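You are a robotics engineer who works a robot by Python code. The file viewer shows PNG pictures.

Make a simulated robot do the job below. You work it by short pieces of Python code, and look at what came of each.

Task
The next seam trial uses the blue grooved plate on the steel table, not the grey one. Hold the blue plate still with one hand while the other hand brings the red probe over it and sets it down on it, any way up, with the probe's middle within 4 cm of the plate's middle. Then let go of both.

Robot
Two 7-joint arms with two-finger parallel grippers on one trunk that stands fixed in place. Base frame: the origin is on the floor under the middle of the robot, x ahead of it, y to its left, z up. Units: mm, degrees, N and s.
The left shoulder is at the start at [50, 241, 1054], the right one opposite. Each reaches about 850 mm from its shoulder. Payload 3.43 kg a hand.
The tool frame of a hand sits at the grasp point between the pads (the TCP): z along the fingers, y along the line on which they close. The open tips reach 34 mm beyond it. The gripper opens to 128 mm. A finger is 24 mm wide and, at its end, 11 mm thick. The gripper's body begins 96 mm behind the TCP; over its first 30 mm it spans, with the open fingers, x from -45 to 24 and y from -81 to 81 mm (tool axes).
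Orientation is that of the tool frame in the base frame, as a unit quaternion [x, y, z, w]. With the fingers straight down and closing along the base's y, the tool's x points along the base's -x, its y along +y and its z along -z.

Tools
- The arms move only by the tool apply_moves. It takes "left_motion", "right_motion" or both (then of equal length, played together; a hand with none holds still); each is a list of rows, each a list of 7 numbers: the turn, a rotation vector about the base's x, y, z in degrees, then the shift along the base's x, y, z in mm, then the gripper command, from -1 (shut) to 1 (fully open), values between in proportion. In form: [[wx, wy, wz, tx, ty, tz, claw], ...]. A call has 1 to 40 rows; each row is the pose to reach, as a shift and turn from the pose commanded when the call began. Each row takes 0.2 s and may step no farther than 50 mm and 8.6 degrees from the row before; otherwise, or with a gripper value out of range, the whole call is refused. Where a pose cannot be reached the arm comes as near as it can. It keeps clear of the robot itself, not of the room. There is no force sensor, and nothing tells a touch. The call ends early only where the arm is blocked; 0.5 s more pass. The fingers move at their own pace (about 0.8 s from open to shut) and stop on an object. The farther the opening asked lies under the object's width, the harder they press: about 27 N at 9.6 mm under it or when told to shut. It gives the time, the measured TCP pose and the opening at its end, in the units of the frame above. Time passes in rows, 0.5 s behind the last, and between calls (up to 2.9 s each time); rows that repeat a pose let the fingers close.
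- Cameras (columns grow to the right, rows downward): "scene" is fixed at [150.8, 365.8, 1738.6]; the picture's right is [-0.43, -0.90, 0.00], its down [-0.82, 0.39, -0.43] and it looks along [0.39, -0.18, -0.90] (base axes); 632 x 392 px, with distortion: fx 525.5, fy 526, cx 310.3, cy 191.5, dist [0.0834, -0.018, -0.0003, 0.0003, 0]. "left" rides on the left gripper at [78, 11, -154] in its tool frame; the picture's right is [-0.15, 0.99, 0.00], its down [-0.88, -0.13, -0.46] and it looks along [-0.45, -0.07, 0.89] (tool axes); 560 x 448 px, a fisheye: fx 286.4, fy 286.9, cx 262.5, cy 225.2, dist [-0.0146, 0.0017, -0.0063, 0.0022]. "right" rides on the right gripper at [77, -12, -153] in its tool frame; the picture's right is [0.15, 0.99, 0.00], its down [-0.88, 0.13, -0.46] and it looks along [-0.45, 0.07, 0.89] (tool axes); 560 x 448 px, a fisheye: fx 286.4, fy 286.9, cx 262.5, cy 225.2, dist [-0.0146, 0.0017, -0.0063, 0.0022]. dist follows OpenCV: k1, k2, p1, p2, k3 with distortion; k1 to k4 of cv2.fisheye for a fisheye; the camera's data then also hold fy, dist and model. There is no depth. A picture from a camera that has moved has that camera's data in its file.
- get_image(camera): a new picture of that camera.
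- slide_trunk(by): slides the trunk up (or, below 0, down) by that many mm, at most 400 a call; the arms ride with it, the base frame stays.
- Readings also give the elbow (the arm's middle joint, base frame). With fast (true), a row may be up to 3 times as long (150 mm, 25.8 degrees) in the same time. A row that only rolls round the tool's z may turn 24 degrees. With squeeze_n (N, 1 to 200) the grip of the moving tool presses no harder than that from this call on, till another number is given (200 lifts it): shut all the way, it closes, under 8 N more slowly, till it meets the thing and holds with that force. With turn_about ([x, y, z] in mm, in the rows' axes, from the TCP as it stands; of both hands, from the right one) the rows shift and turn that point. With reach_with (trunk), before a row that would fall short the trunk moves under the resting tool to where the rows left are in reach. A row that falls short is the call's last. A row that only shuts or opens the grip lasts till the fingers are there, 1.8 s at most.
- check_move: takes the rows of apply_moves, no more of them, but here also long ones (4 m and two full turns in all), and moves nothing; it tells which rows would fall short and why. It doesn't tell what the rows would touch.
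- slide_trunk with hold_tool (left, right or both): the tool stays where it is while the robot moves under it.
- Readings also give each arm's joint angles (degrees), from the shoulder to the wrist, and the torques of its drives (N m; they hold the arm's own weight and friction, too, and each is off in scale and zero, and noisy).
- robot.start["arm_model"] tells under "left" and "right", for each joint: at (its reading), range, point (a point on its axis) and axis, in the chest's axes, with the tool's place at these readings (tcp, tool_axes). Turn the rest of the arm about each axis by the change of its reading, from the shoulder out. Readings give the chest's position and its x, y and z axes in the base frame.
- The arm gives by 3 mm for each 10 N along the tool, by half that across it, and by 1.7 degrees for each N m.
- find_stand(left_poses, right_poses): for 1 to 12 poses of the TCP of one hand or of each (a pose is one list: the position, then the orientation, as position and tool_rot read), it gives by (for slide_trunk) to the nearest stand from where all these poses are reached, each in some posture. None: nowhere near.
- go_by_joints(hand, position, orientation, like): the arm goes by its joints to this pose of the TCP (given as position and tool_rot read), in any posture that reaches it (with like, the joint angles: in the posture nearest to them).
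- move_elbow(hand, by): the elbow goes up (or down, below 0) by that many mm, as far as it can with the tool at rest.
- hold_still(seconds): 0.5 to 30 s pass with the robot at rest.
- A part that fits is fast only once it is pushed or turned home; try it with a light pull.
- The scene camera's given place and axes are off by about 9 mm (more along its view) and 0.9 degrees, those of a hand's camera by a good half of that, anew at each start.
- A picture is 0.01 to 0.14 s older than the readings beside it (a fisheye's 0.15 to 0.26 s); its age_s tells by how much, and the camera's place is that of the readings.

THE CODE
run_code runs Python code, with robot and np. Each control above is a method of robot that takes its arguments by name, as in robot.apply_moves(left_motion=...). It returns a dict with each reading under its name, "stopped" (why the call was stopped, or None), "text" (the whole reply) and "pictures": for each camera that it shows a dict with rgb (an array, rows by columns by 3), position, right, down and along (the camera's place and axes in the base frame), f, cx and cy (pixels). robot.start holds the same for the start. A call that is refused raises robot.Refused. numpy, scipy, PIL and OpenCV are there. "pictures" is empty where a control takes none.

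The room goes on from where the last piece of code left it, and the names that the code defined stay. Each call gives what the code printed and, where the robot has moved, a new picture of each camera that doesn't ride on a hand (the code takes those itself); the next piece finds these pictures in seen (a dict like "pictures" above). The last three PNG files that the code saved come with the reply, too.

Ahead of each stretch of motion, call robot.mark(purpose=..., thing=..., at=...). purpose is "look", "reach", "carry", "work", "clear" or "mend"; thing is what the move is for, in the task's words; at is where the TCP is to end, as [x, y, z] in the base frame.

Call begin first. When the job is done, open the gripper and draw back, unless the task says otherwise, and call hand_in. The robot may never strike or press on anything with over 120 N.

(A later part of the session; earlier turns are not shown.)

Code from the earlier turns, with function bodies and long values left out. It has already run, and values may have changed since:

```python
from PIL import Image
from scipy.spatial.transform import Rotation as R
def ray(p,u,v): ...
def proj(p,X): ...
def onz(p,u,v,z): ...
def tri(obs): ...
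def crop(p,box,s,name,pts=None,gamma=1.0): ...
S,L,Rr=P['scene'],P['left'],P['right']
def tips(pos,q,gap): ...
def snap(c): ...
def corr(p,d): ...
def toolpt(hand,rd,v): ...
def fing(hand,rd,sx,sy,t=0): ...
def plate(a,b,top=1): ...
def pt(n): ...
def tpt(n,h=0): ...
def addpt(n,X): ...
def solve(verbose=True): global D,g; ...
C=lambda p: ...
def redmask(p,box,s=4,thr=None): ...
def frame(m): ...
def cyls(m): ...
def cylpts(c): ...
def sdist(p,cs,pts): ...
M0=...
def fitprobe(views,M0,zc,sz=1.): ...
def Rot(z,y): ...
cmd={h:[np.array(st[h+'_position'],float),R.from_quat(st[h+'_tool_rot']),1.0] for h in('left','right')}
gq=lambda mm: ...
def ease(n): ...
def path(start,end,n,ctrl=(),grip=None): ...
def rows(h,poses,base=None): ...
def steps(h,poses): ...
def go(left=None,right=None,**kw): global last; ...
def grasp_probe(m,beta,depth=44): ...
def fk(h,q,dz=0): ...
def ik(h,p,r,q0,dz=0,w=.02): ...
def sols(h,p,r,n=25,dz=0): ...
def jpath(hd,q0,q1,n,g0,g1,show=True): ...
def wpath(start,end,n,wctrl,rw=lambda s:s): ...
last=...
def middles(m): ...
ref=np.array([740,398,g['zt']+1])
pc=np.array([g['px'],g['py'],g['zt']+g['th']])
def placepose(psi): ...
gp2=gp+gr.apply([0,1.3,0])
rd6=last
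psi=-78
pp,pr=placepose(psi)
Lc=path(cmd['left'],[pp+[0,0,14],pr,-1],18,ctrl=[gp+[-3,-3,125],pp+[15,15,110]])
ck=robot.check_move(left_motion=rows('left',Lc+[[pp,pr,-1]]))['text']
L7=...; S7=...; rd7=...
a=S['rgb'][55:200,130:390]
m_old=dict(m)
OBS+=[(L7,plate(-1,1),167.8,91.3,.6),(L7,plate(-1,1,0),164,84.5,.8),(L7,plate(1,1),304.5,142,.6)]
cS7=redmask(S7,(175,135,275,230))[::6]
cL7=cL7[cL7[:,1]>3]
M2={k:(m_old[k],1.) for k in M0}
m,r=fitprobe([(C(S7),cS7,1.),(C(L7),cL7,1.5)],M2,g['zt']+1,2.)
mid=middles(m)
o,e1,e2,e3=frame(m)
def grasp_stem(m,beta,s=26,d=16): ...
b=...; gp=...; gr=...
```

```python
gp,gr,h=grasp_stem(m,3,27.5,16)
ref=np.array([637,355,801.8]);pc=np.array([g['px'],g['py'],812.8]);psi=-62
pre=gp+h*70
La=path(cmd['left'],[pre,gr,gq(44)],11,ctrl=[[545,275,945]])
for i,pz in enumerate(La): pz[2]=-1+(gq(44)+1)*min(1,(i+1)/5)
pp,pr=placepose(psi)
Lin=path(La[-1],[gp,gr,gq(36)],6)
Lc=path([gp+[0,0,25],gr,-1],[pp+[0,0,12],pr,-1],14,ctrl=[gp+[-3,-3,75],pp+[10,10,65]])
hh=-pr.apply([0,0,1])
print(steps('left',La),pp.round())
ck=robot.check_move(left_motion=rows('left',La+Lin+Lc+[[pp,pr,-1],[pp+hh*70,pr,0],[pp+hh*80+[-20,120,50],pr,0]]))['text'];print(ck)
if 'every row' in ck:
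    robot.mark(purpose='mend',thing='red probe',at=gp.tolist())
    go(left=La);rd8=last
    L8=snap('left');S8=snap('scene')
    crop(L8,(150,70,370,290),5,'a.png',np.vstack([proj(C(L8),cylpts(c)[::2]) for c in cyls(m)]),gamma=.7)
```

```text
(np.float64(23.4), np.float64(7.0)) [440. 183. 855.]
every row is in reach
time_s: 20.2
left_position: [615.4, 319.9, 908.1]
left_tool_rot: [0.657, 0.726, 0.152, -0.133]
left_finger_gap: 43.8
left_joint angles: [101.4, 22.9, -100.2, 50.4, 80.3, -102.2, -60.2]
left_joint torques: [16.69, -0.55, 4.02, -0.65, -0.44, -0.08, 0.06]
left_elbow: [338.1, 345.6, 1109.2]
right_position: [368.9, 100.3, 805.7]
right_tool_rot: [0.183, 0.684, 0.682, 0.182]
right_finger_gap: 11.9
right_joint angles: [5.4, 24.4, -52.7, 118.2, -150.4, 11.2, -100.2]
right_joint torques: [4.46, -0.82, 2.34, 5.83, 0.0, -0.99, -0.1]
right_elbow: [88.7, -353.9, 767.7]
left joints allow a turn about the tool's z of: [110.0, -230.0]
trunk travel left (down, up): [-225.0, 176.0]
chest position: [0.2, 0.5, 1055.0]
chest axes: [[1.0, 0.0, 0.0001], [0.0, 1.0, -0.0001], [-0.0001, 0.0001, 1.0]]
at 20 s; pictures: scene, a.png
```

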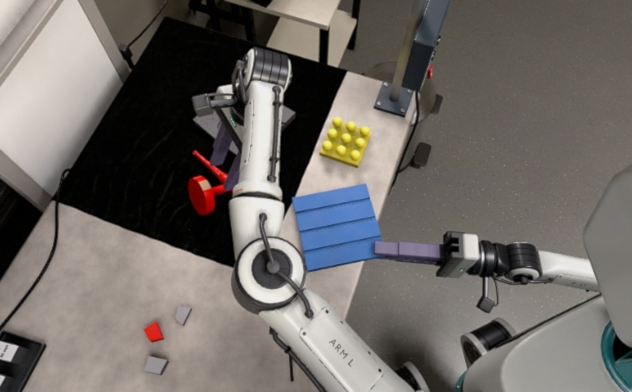

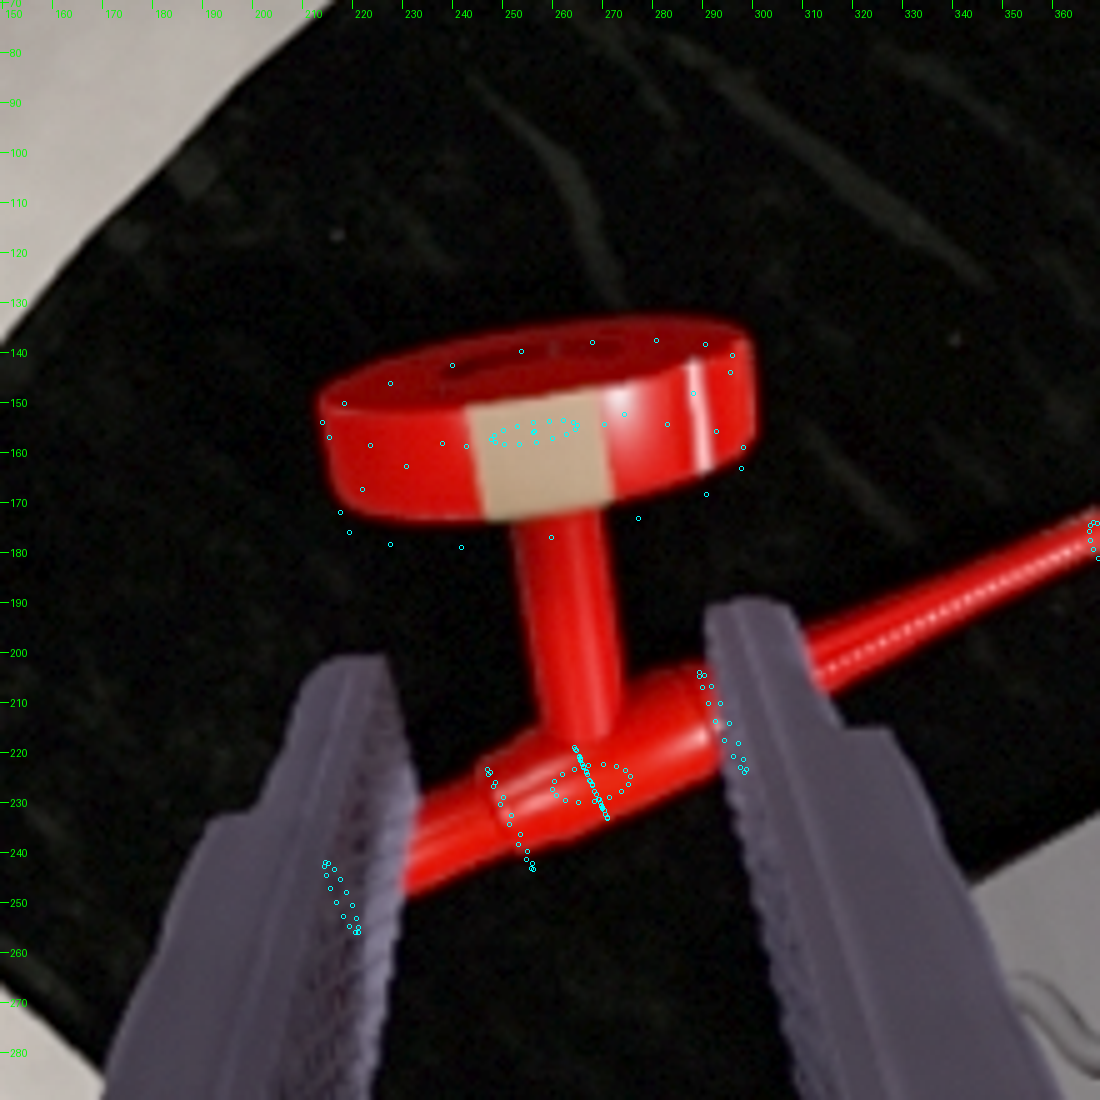

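```python
cL8=redmask(L8,(205,120,310,260),thr=70)[::10]
keep=~(((cL8[:,0]<236)&(cL8[:,1]>200))|((cL8[:,0]>286)&(cL8[:,1]>185)))
cL8=cL8[keep]
c2=redmask(L8,(316,150,400,215),thr=70)[::10];cL8=np.vstack([cL8,c2[c2[:,0]>319]])
M3={k:(m[k],2.) for k in M0};M3.update(x=(m['x'],20),y=(m['y'],20),z=(m['z'],20),az=(m['az'],10))
m,r=fitprobe([(C(S7),cS7,2.),(C(L7),cL7,3.),(C(L8),cL8,1.)],M3,g['zt']+1,1.)
print({k:round(float(v),1) for k,v in m.items()},r.cost)
for c in cyls(m):print(c[0].round(),c[1].round(),round(c[2],1),'low',cylpts(c)[:,2].min().round(1))
crop(L8,(190,110,400,290),5,'a.png',np.vstack([proj(C(L8),cylpts(c)[::2]) for c in cyls(m)]),gamma=.7)
gp0=gp;gp,gr,h=grasp_stem(m,3,27,16);print(gp0.round(1),gp.round(1),tips(gp,gr.as_quat(),36)[:,2].min(),np.degrees((gr*cmd['left'][1].inv()).magnitude()))
```

```text
{'x': 614.0, 'y': 382.8, 'z': 839.5, 'az': -84.3, 'el': -22.3, 'ro': -7.3, 'sk': -15.1, 'Rd': 36.3, 'T': 16.5, 'Ls': 67.8, 'rs': 7.9, 'Lt': 110.9, 'rt': 4.6, 'b1': 17.9, 'b2': 27.4, 'rb': 10.4, 'Lr': 53.8, 'rr': 7.6} 77.16343185687938
[613. 390. 843.] [615. 375. 836.] 36.3 low 802.8
[614. 383. 840.] [620. 320. 814.] 7.9 low 806.5
[620. 320. 814.] [723. 363. 812.] 4.6 low 807.5
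[604. 314. 814.] [646. 331. 813.] 10.4 low 802.9
[570. 300. 815.] [620. 320. 814.] 7.6 low 806.1
[615.5 347.2 843.8] [616.2 351.3 845.4] 808.0491866076732 1.2821226632509704
at 20 s; pictures: a.png
```

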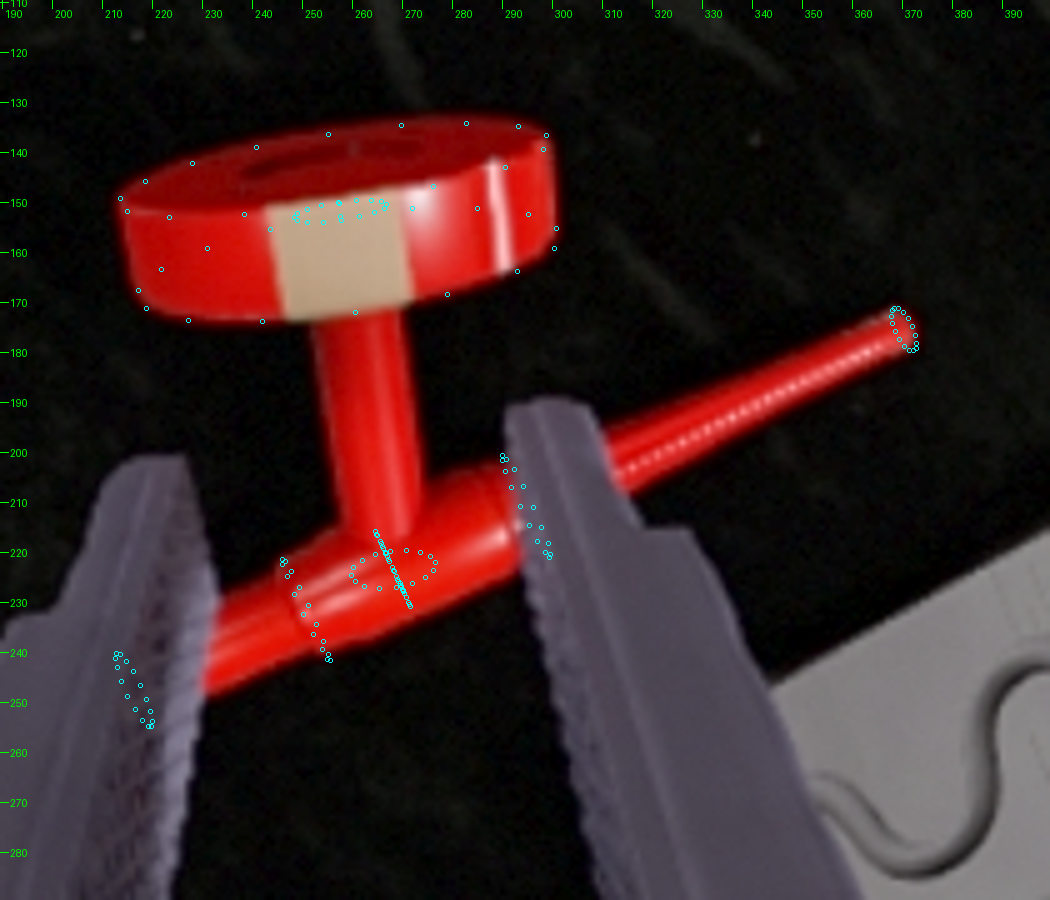

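```python
gp,gr,h=grasp_stem(m,3,27,18);print(gp,tips(gp,gr.as_quat(),34)[:,2].min())
Lin=path(cmd['left'],[gp,gr,gq(34)],6,ctrl=[gp+h*35])
robot.mark(purpose='mend',thing='red probe',at=gp.tolist())
go(left=Lin+[[gp,gr,gq(30)],[gp,gr,-1]],squeeze_n=200);rd9=last
L9=snap('left');S9=snap('scene')
crop(L9,(170,110,430,310),5,'a.png',np.vstack([proj(C(L9),cylpts(c)[::2]) for c in cyls(m)]),gamma=.7)
crop(S9,(175,135,275,230),8,'b.png',gamma=.7)
```

```text
[616.27434008 352.04848623 843.57285163] 806.2498056158378
time_s: 22.6
left_position: [615.4, 350.2, 843.1]
left_tool_rot: [0.661, 0.725, 0.148, -0.128]
left_finger_gap: 17.1
left_joint angles: [95.6, 27.3, -101.2, 52.6, 78.2, -95.1, -60.4]
left_joint torques: [16.89, -0.73, 4.39, -1.03, -0.32, -0.14, 0.02]
left_elbow: [334.1, 366.3, 1077.3]
right_position: [368.9, 100.2, 805.6]
right_tool_rot: [0.183, 0.683, 0.683, 0.182]
right_finger_gap: 11.9
right_joint angles: [5.2, 24.3, -52.6, 118.3, -150.2, 11.3, -100.5]
right_joint torques: [4.13, -0.89, 2.51, 5.95, 0.02, -0.85, -0.09]
right_elbow: [85.9, -356.8, 767.6]
left joints allow a turn about the tool's z of: [110.0, -230.0]
trunk travel left (down, up): [-225.0, 176.0]
chest position: [0.3, 0.4, 1054.5]
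chest axes: [[1.0, 0.0, 0.0], [0.0, 1.0, 0.0], [0.0, 0.0, 1.0]]
at 23 s; pictures: scene, a.png, b.png
```

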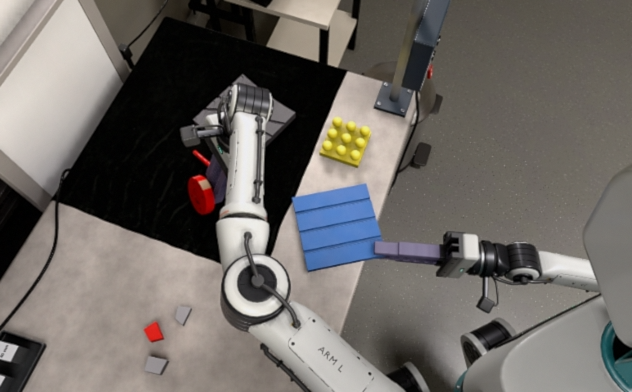

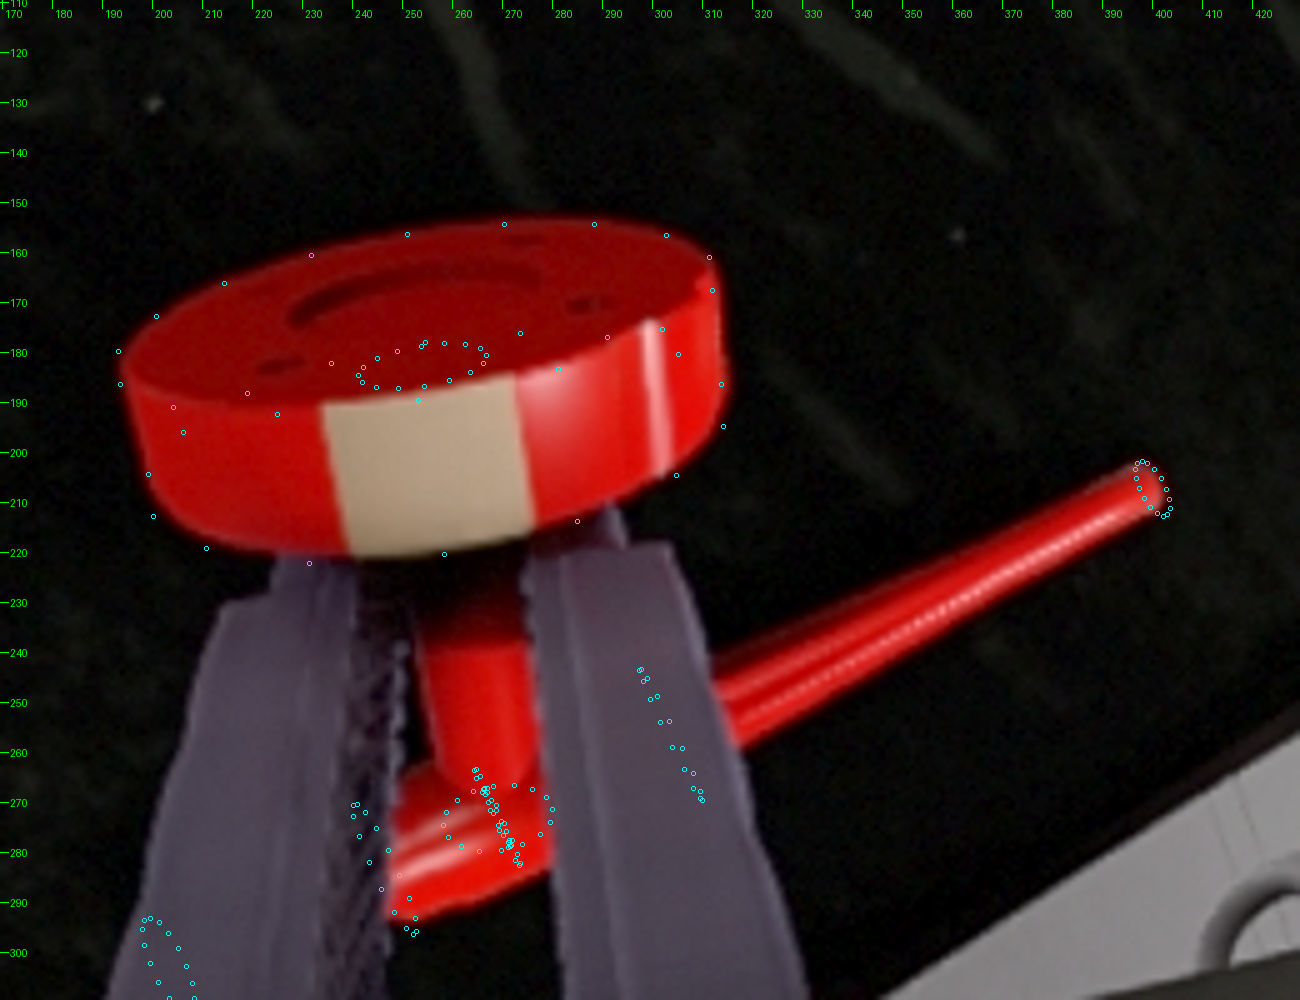

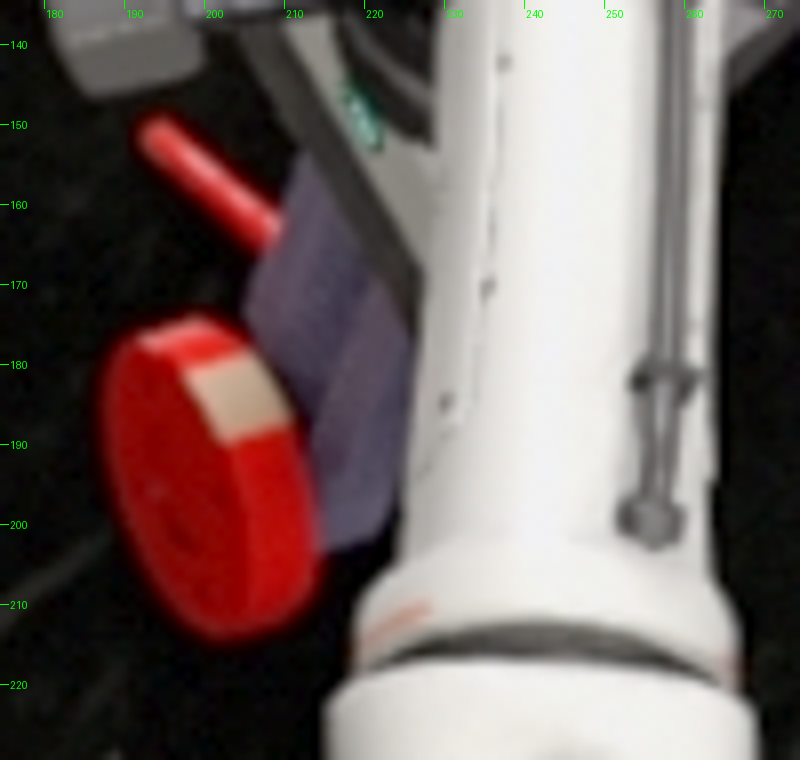

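```python
mid=middles(m);print({k:v.round() for k,v in mid.items()})
ref=np.array([638,358,801.8]);pp,pr=placepose(psi)
robot.mark(purpose='carry',thing='red probe',at=pp.tolist())
go(left=path(cmd['left'],[gp+[0,0,25],gr,-1],4));rd10=last
L10=snap('left');S10=snap('scene')
a=L9['rgb'][130:310,170:430];b=L10['rgb'][130:310,170:430]
Image.fromarray(np.vstack([a,b,np.clip(np.abs(a.astype(int)-b)*2,0,255).astype(np.uint8)])).resize((780,1620),Image.BICUBIC).save('a.png')
```

```text
{'com': array([618., 364., 831.]), 'aabb': array([646., 349., 840.]), 'box_stem': array([644., 350., 821.]), 'box_rod': array([634., 362., 828.])}
time_s: 23.9
left_position: [616.6, 351.6, 869.7]
left_tool_rot: [0.661, 0.725, 0.148, -0.128]
left_finger_gap: 17.1
left_joint angles: [97.9, 27.3, -100.5, 52.3, 78.7, -97.4, -61.6]
left_joint torques: [17.31, -0.98, 4.38, -1.26, -0.49, -0.11, -0.1]
left_elbow: [330.1, 366.6, 1092.2]
right_position: [369.0, 100.2, 805.7]
right_tool_rot: [0.183, 0.683, 0.683, 0.182]
right_finger_gap: 11.9
right_joint angles: [5.2, 24.3, -52.6, 118.4, -150.4, 11.3, -100.3]
right_joint torques: [3.99, -0.58, 2.39, 6.02, -0.02, -0.96, -0.1]
right_elbow: [85.9, -356.8, 767.6]
left joints allow a turn about the tool's z of: [110.0, -230.0]
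trunk travel left (down, up): [-225.0, 176.0]
chest position: [0.4, 0.4, 1054.5]
chest axes: [[1.0, 0.0, -0.0001], [0.0, 1.0, 0.0], [0.0001, 0.0, 1.0]]
at 24 s; pictures: scene, a.png
```

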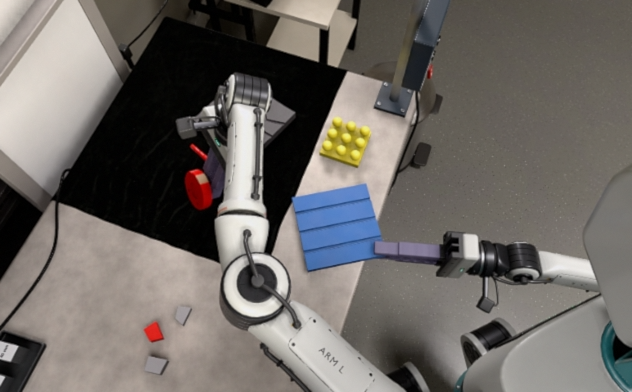

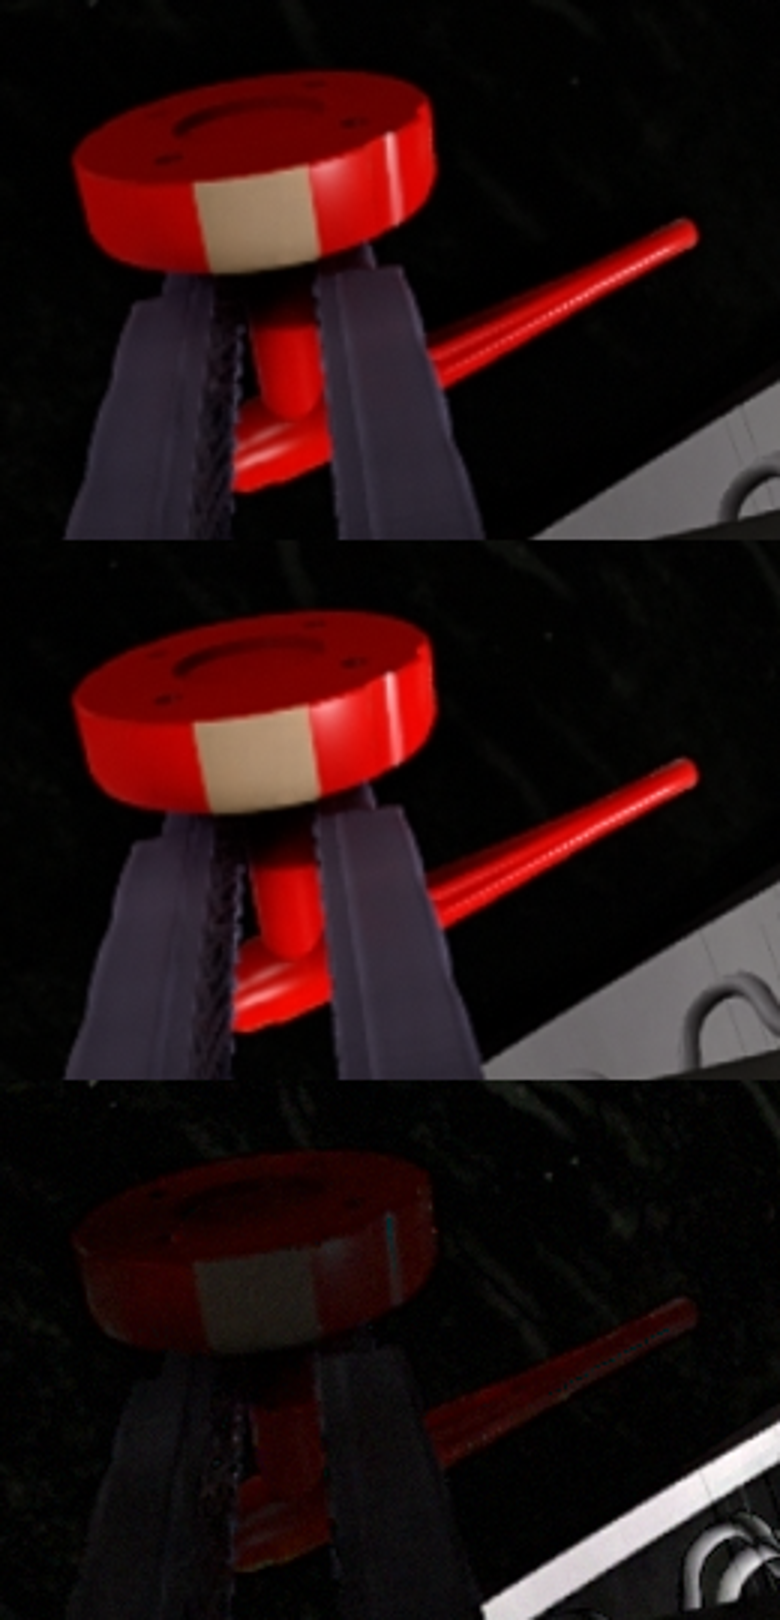

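```python
Lc=path(cmd['left'],[pp+[0,0,10],pr,-1],16,ctrl=[gp+[-25,-20,75],pp+[20,20,50]])
def held(p,r):
    T=r*R.from_quat(rd9['left_tool_rot']).inv()
    return lambda X:np.array(p)+T.apply(X-np.array(rd9['left_position']))
print(steps('left',Lc),[held(p,r)(cyls(m)[2][1]).round().tolist() for p,r,_ in Lc[::2]])
ck=robot.check_move(left_motion=rows('left',Lc+[[pp,pr,-1]]))['text'];print(ck)
if 'every row' in ck:
    robot.mark(purpose='carry',thing='red probe',at=pp.tolist())
    go(left=Lc);rd11=last
    L11=snap('left');S11=snap('scene');R11=snap('right')
    H=held(rd11['left_position'],R.from_quat(rd11['left_tool_rot']))
    PP=np.vstack([H(cylpts(c)[::4]) for c in cyls(m)]+[[plate(a,b,1)(g) for a in(-1,1) for b in(-1,1)]])
    crop(L11,(100,70,460,340),4,'a.png',proj(C(L11),PP),gamma=.8)
    crop(R11,(220,90,400,300),5,'b.png',proj(C(R11),PP),gamma=.8)
    crop(S11,(270,160,410,295),7,'c.png',proj(C(S11),PP),gamma=.8)
```

```text
(np.float64(24.7), np.float64(4.8)) [[721.0, 357.0, 843.0], [708.0, 334.0, 855.0], [683.0, 296.0, 865.0], [646.0, 249.0, 870.0], [603.0, 198.0, 868.0], [562.0, 152.0, 860.0], [529.0, 119.0, 849.0], [508.0, 100.0, 838.0]]
every row is in reach
time_s: 27.4
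left_position: [440.9, 184.6, 863.6]
left_tool_rot: [0.941, 0.278, 0.191, -0.032]
left_finger_gap: 17.1
left_joint angles: [103.2, 42.4, -98.9, 123.1, 76.6, -91.0, -66.6]
left_joint torques: [11.45, -0.19, 5.67, -0.91, -0.39, -0.09, -0.09]
left_elbow: [285.4, 438.3, 1105.0]
right_position: [369.0, 100.2, 805.6]
right_tool_rot: [0.183, 0.683, 0.683, 0.182]
right_finger_gap: 11.9
right_joint angles: [5.2, 24.4, -52.7, 118.2, -150.4, 11.1, -100.3]
right_joint torques: [4.2, -0.83, 2.41, 6.03, 0.02, -0.86, -0.06]
right_elbow: [88.7, -357.0, 766.5]
left joints allow a turn about the tool's z of: [100.0, -240.0]
trunk travel left (down, up): [-225.0, 176.0]
chest position: [0.3, -0.1, 1053.8]
chest axes: [[1.0, 0.0, -0.0001], [0.0, 1.0, 0.0], [0.0001, 0.0, 1.0]]
at 27 s; pictures: scene, a.png, b.png, c.png
```

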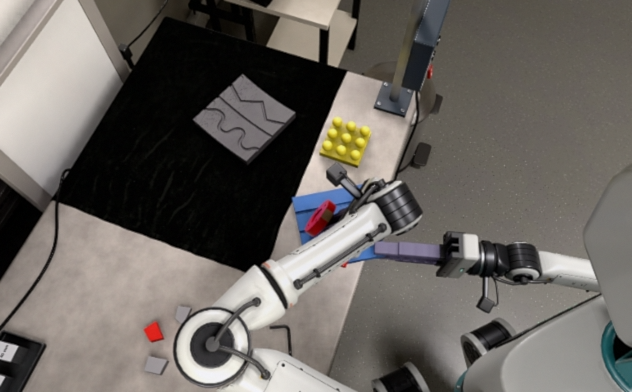

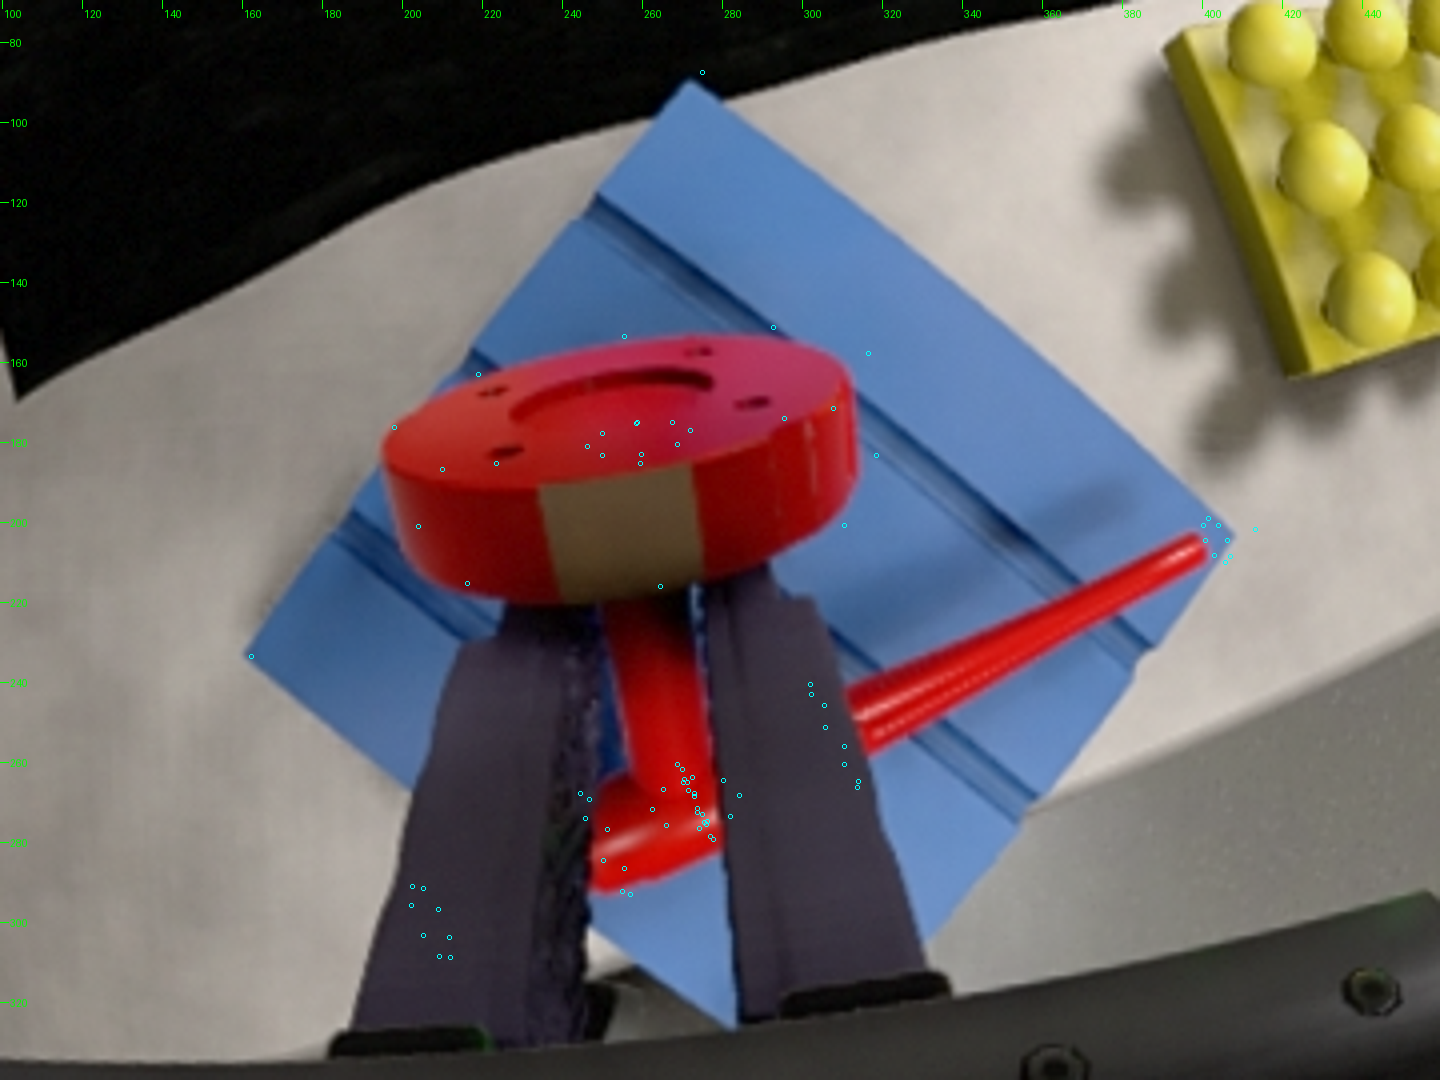

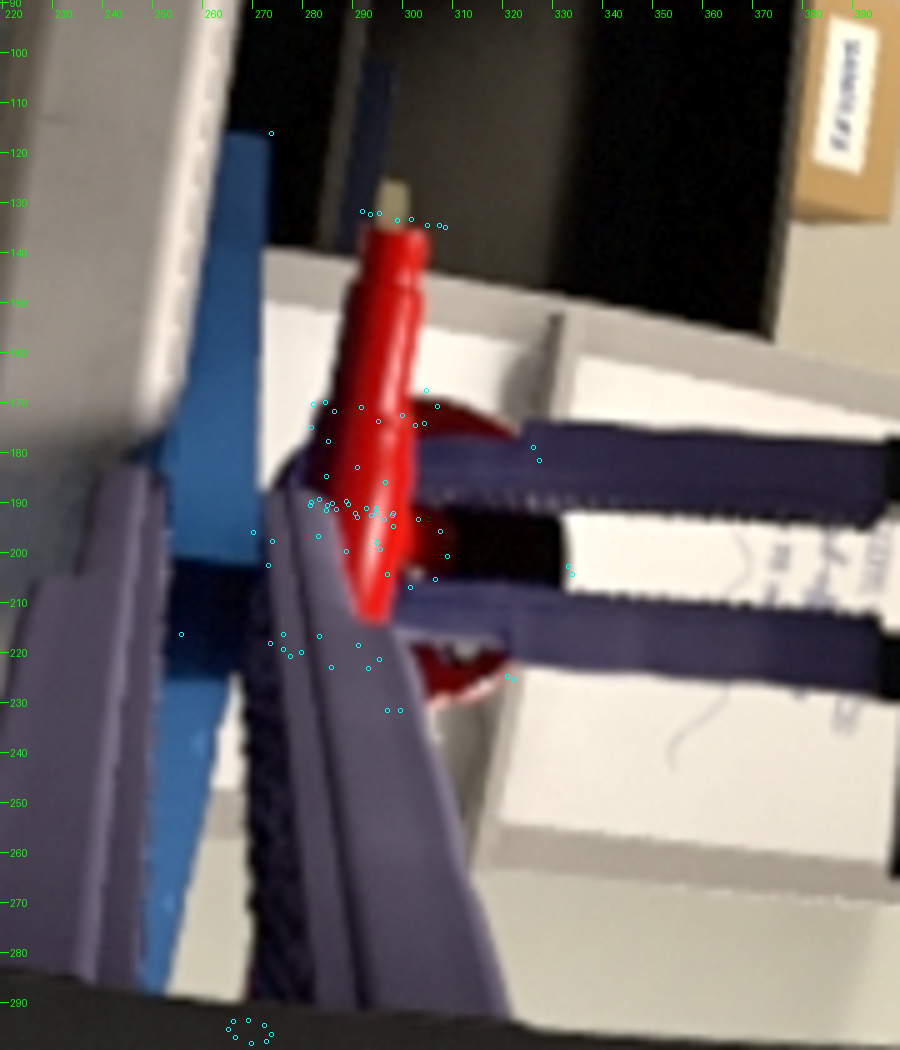

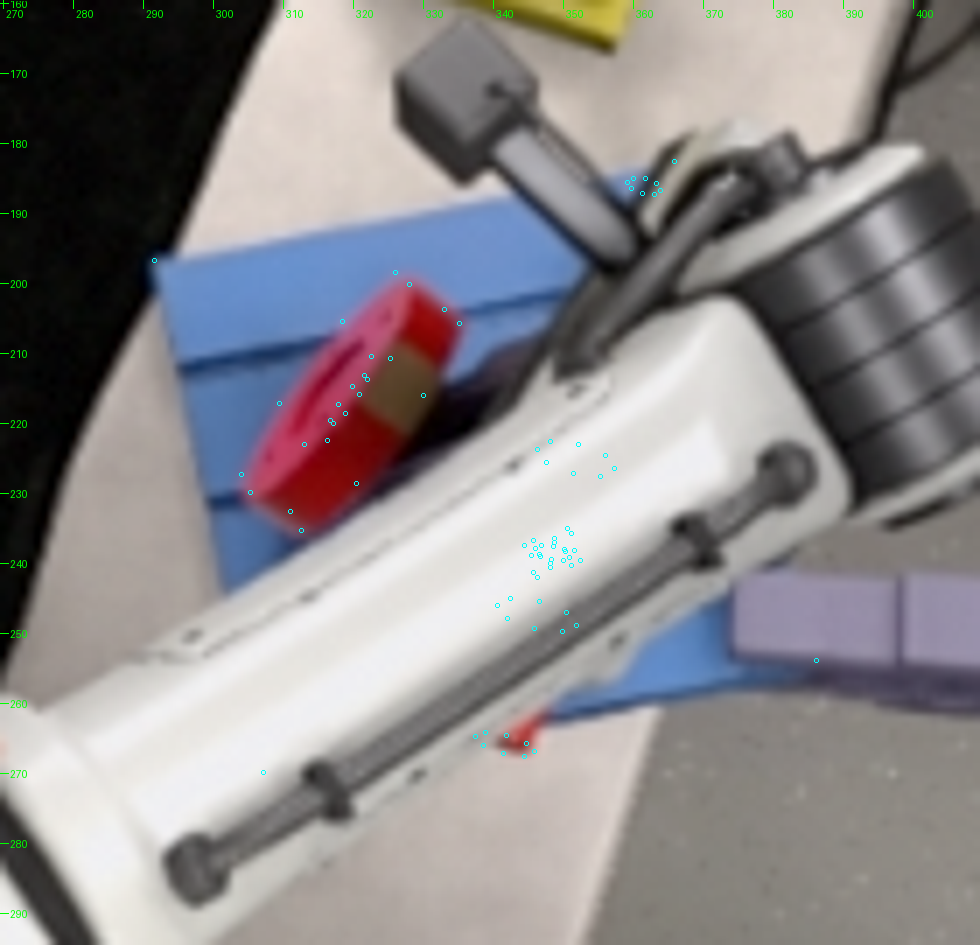

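```python
pd=pp+[0,0,-1.0];print(pd)
robot.mark(purpose='carry',thing='red probe',at=pd.tolist())
go(left=[[pd+[0,0,d],pr,-1] for d in(6.5,3,1,0)]);rd12=last
L12=snap('left');R12=snap('right')
H=held(rd12['left_position'],R.from_quat(rd12['left_tool_rot']))
print([H(cylpts(c))[:,2].min().round(1) for c in cyls(m)])
crop(L12,(100,70,460,340),4,'a.png',gamma=.8)
crop(R12,(240,100,350,240),8,'b.png',gamma=.8)
a=L11['rgb'][130:310,170:430];b=L12['rgb'][130:310,170:430]
Image.fromarray(np.clip(np.abs(a.astype(int)-b)*2,0,255).astype(np.uint8)).resize((1040,720),Image.BICUBIC).save('c.png')
```

```text
[441.12703939 184.00780818 853.57285163]
time_s: 28.4
left_position: [440.3, 184.1, 854.9]
left_tool_rot: [0.94, 0.28, 0.194, -0.032]
left_finger_gap: 17.1
left_joint angles: [102.1, 42.3, -99.6, 123.3, 75.0, -90.5, -65.8]
left_joint torques: [9.87, -1.4, 4.76, -0.03, -0.04, 0.2, 0.02]
left_elbow: [288.1, 433.5, 1102.8]
right_position: [368.9, 100.2, 805.5]
right_tool_rot: [0.183, 0.683, 0.683, 0.182]
right_finger_gap: 11.9
right_joint angles: [5.2, 24.4, -52.7, 118.1, -150.4, 11.0, -100.3]
right_joint torques: [3.85, -1.21, 2.54, 6.23, -0.09, -0.94, -0.19]
right_elbow: [88.7, -357.0, 766.5]
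left joints allow a turn about the tool's z of: [110.0, -250.0]
trunk travel left (down, up): [-225.0, 176.0]
chest position: [-0.0, -0.1, 1053.9]
chest axes: [[1.0, 0.0, 0.0003], [0.0, 1.0, 0.0], [-0.0003, 0.0, 1.0]]
[np.float64(814.7), np.float64(818.2), np.float64(819.6), np.float64(814.8), np.float64(817.9)]
at 28 s; pictures: scene, a.png, b.png, c.png
```

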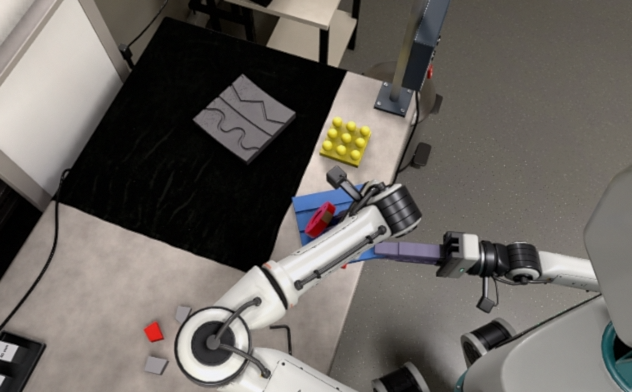

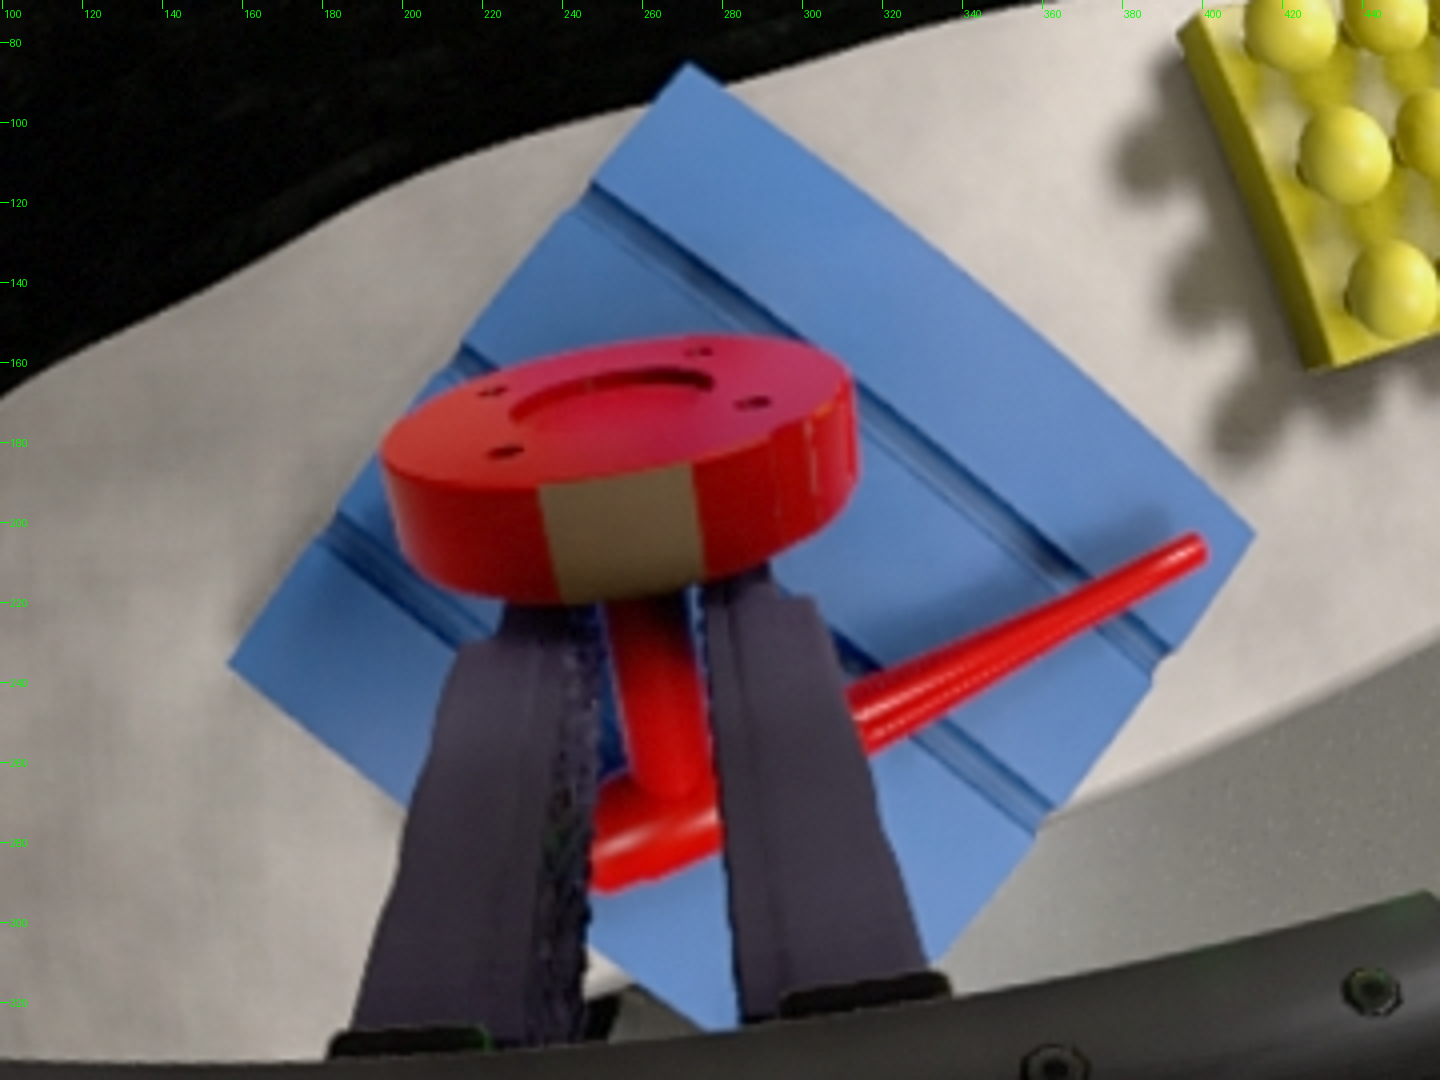

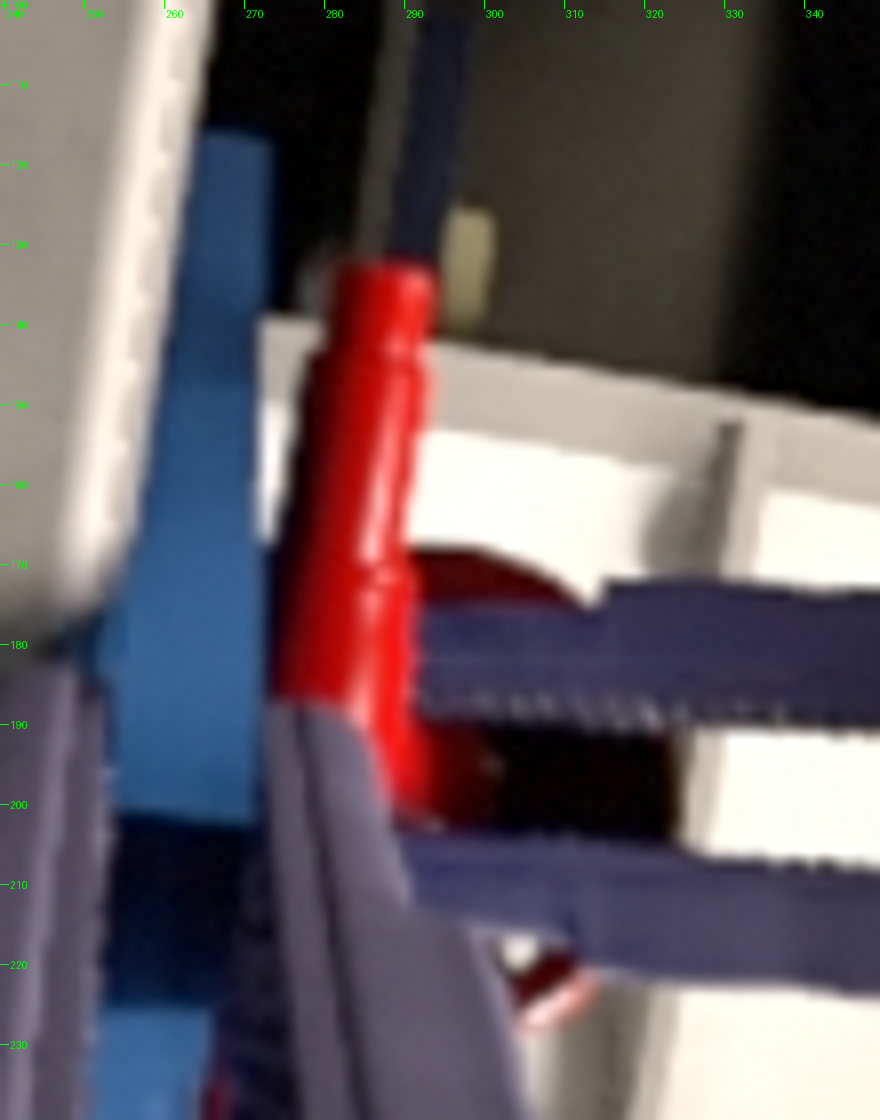

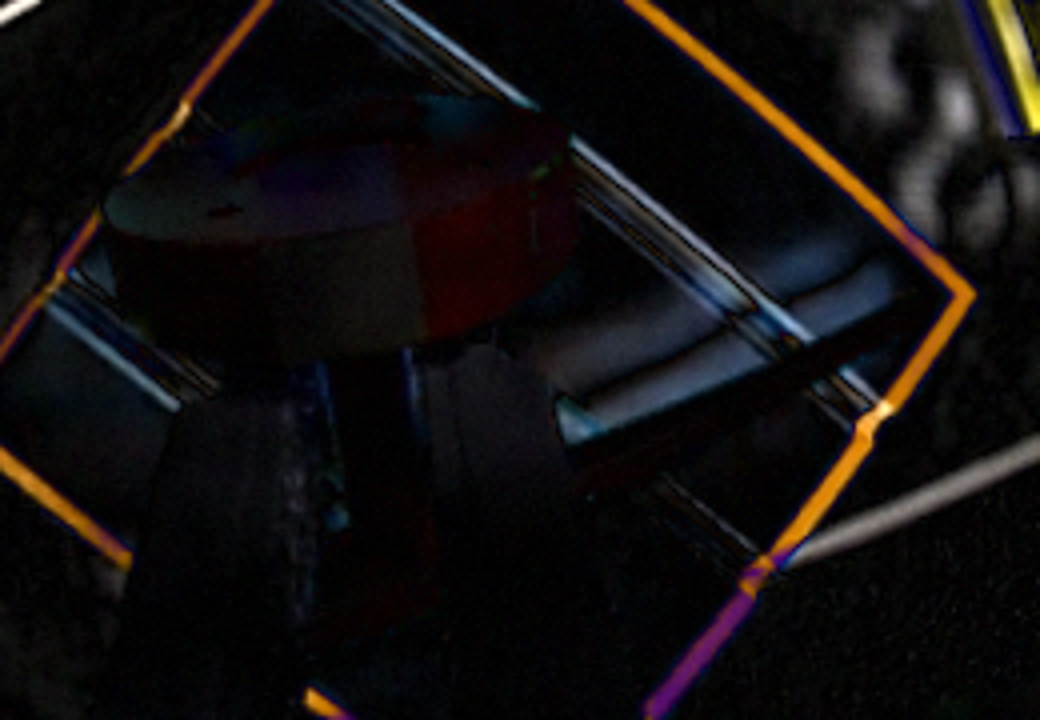

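```python
hh=-pr.apply([0,0,1]);endL=np.array([400,290,1010.])
Lo=[[pd,pr,gq(38)]]+[[pd+hh*d,pr,gq(40)] for d in(3,14,32,55)]
Lo+=path(Lo[-1],[endL,pr,gq(90)],8,ctrl=[pd+hh*125])
print(steps('left',Lo))
ck=robot.check_move(left_motion=rows('left',Lo))['text'];print(ck)
if 'every row' in ck:
    robot.mark(purpose='clear',thing='red probe',at=endL.tolist())
    go(left=Lo);rd13=last
    L13=snap('left');S13=snap('scene');R13=snap('right')
    crop(S13,(270,160,410,295),7,'a.png',gamma=.8)
    crop(L13,(0,0,560,448),2,'b.png')
    crop(R13,(240,100,350,300),6,'c.png',gamma=.8)
```

```text
(np.float64(28.8), np.float64(0.0))
every row is in reach
time_s: 31.7
left_position: [402.5, 290.9, 1010.1]
left_tool_rot: [0.94, 0.28, 0.193, -0.029]
left_finger_gap: 90.1
left_joint angles: [119.4, 62.4, -86.0, 123.9, 95.7, -105.8, -87.0]
left_joint torques: [8.1, -3.54, 4.83, -2.85, -0.42, -0.04, 0.01]
left_elbow: [189.5, 506.7, 1131.5]
right_position: [368.9, 100.1, 805.6]
right_tool_rot: [0.183, 0.683, 0.683, 0.184]
right_finger_gap: 11.9
right_joint angles: [5.1, 24.3, -52.5, 118.4, -150.4, 11.4, -100.3]
right_joint torques: [4.44, -1.18, 2.19, 5.87, 0.04, -0.96, -0.1]
right_elbow: [88.7, -354.4, 764.8]
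left joints allow a turn about the tool's z of: [80.0, -260.0]
trunk travel left (down, up): [-225.0, 176.0]
chest position: [0.2, -0.2, 1053.5]
chest axes: [[1.0, 0.0, -0.0001], [0.0, 1.0, 0.0001], [0.0001, -0.0001, 1.0]]
at 32 s; pictures: scene, a.png, b.png, c.png
```

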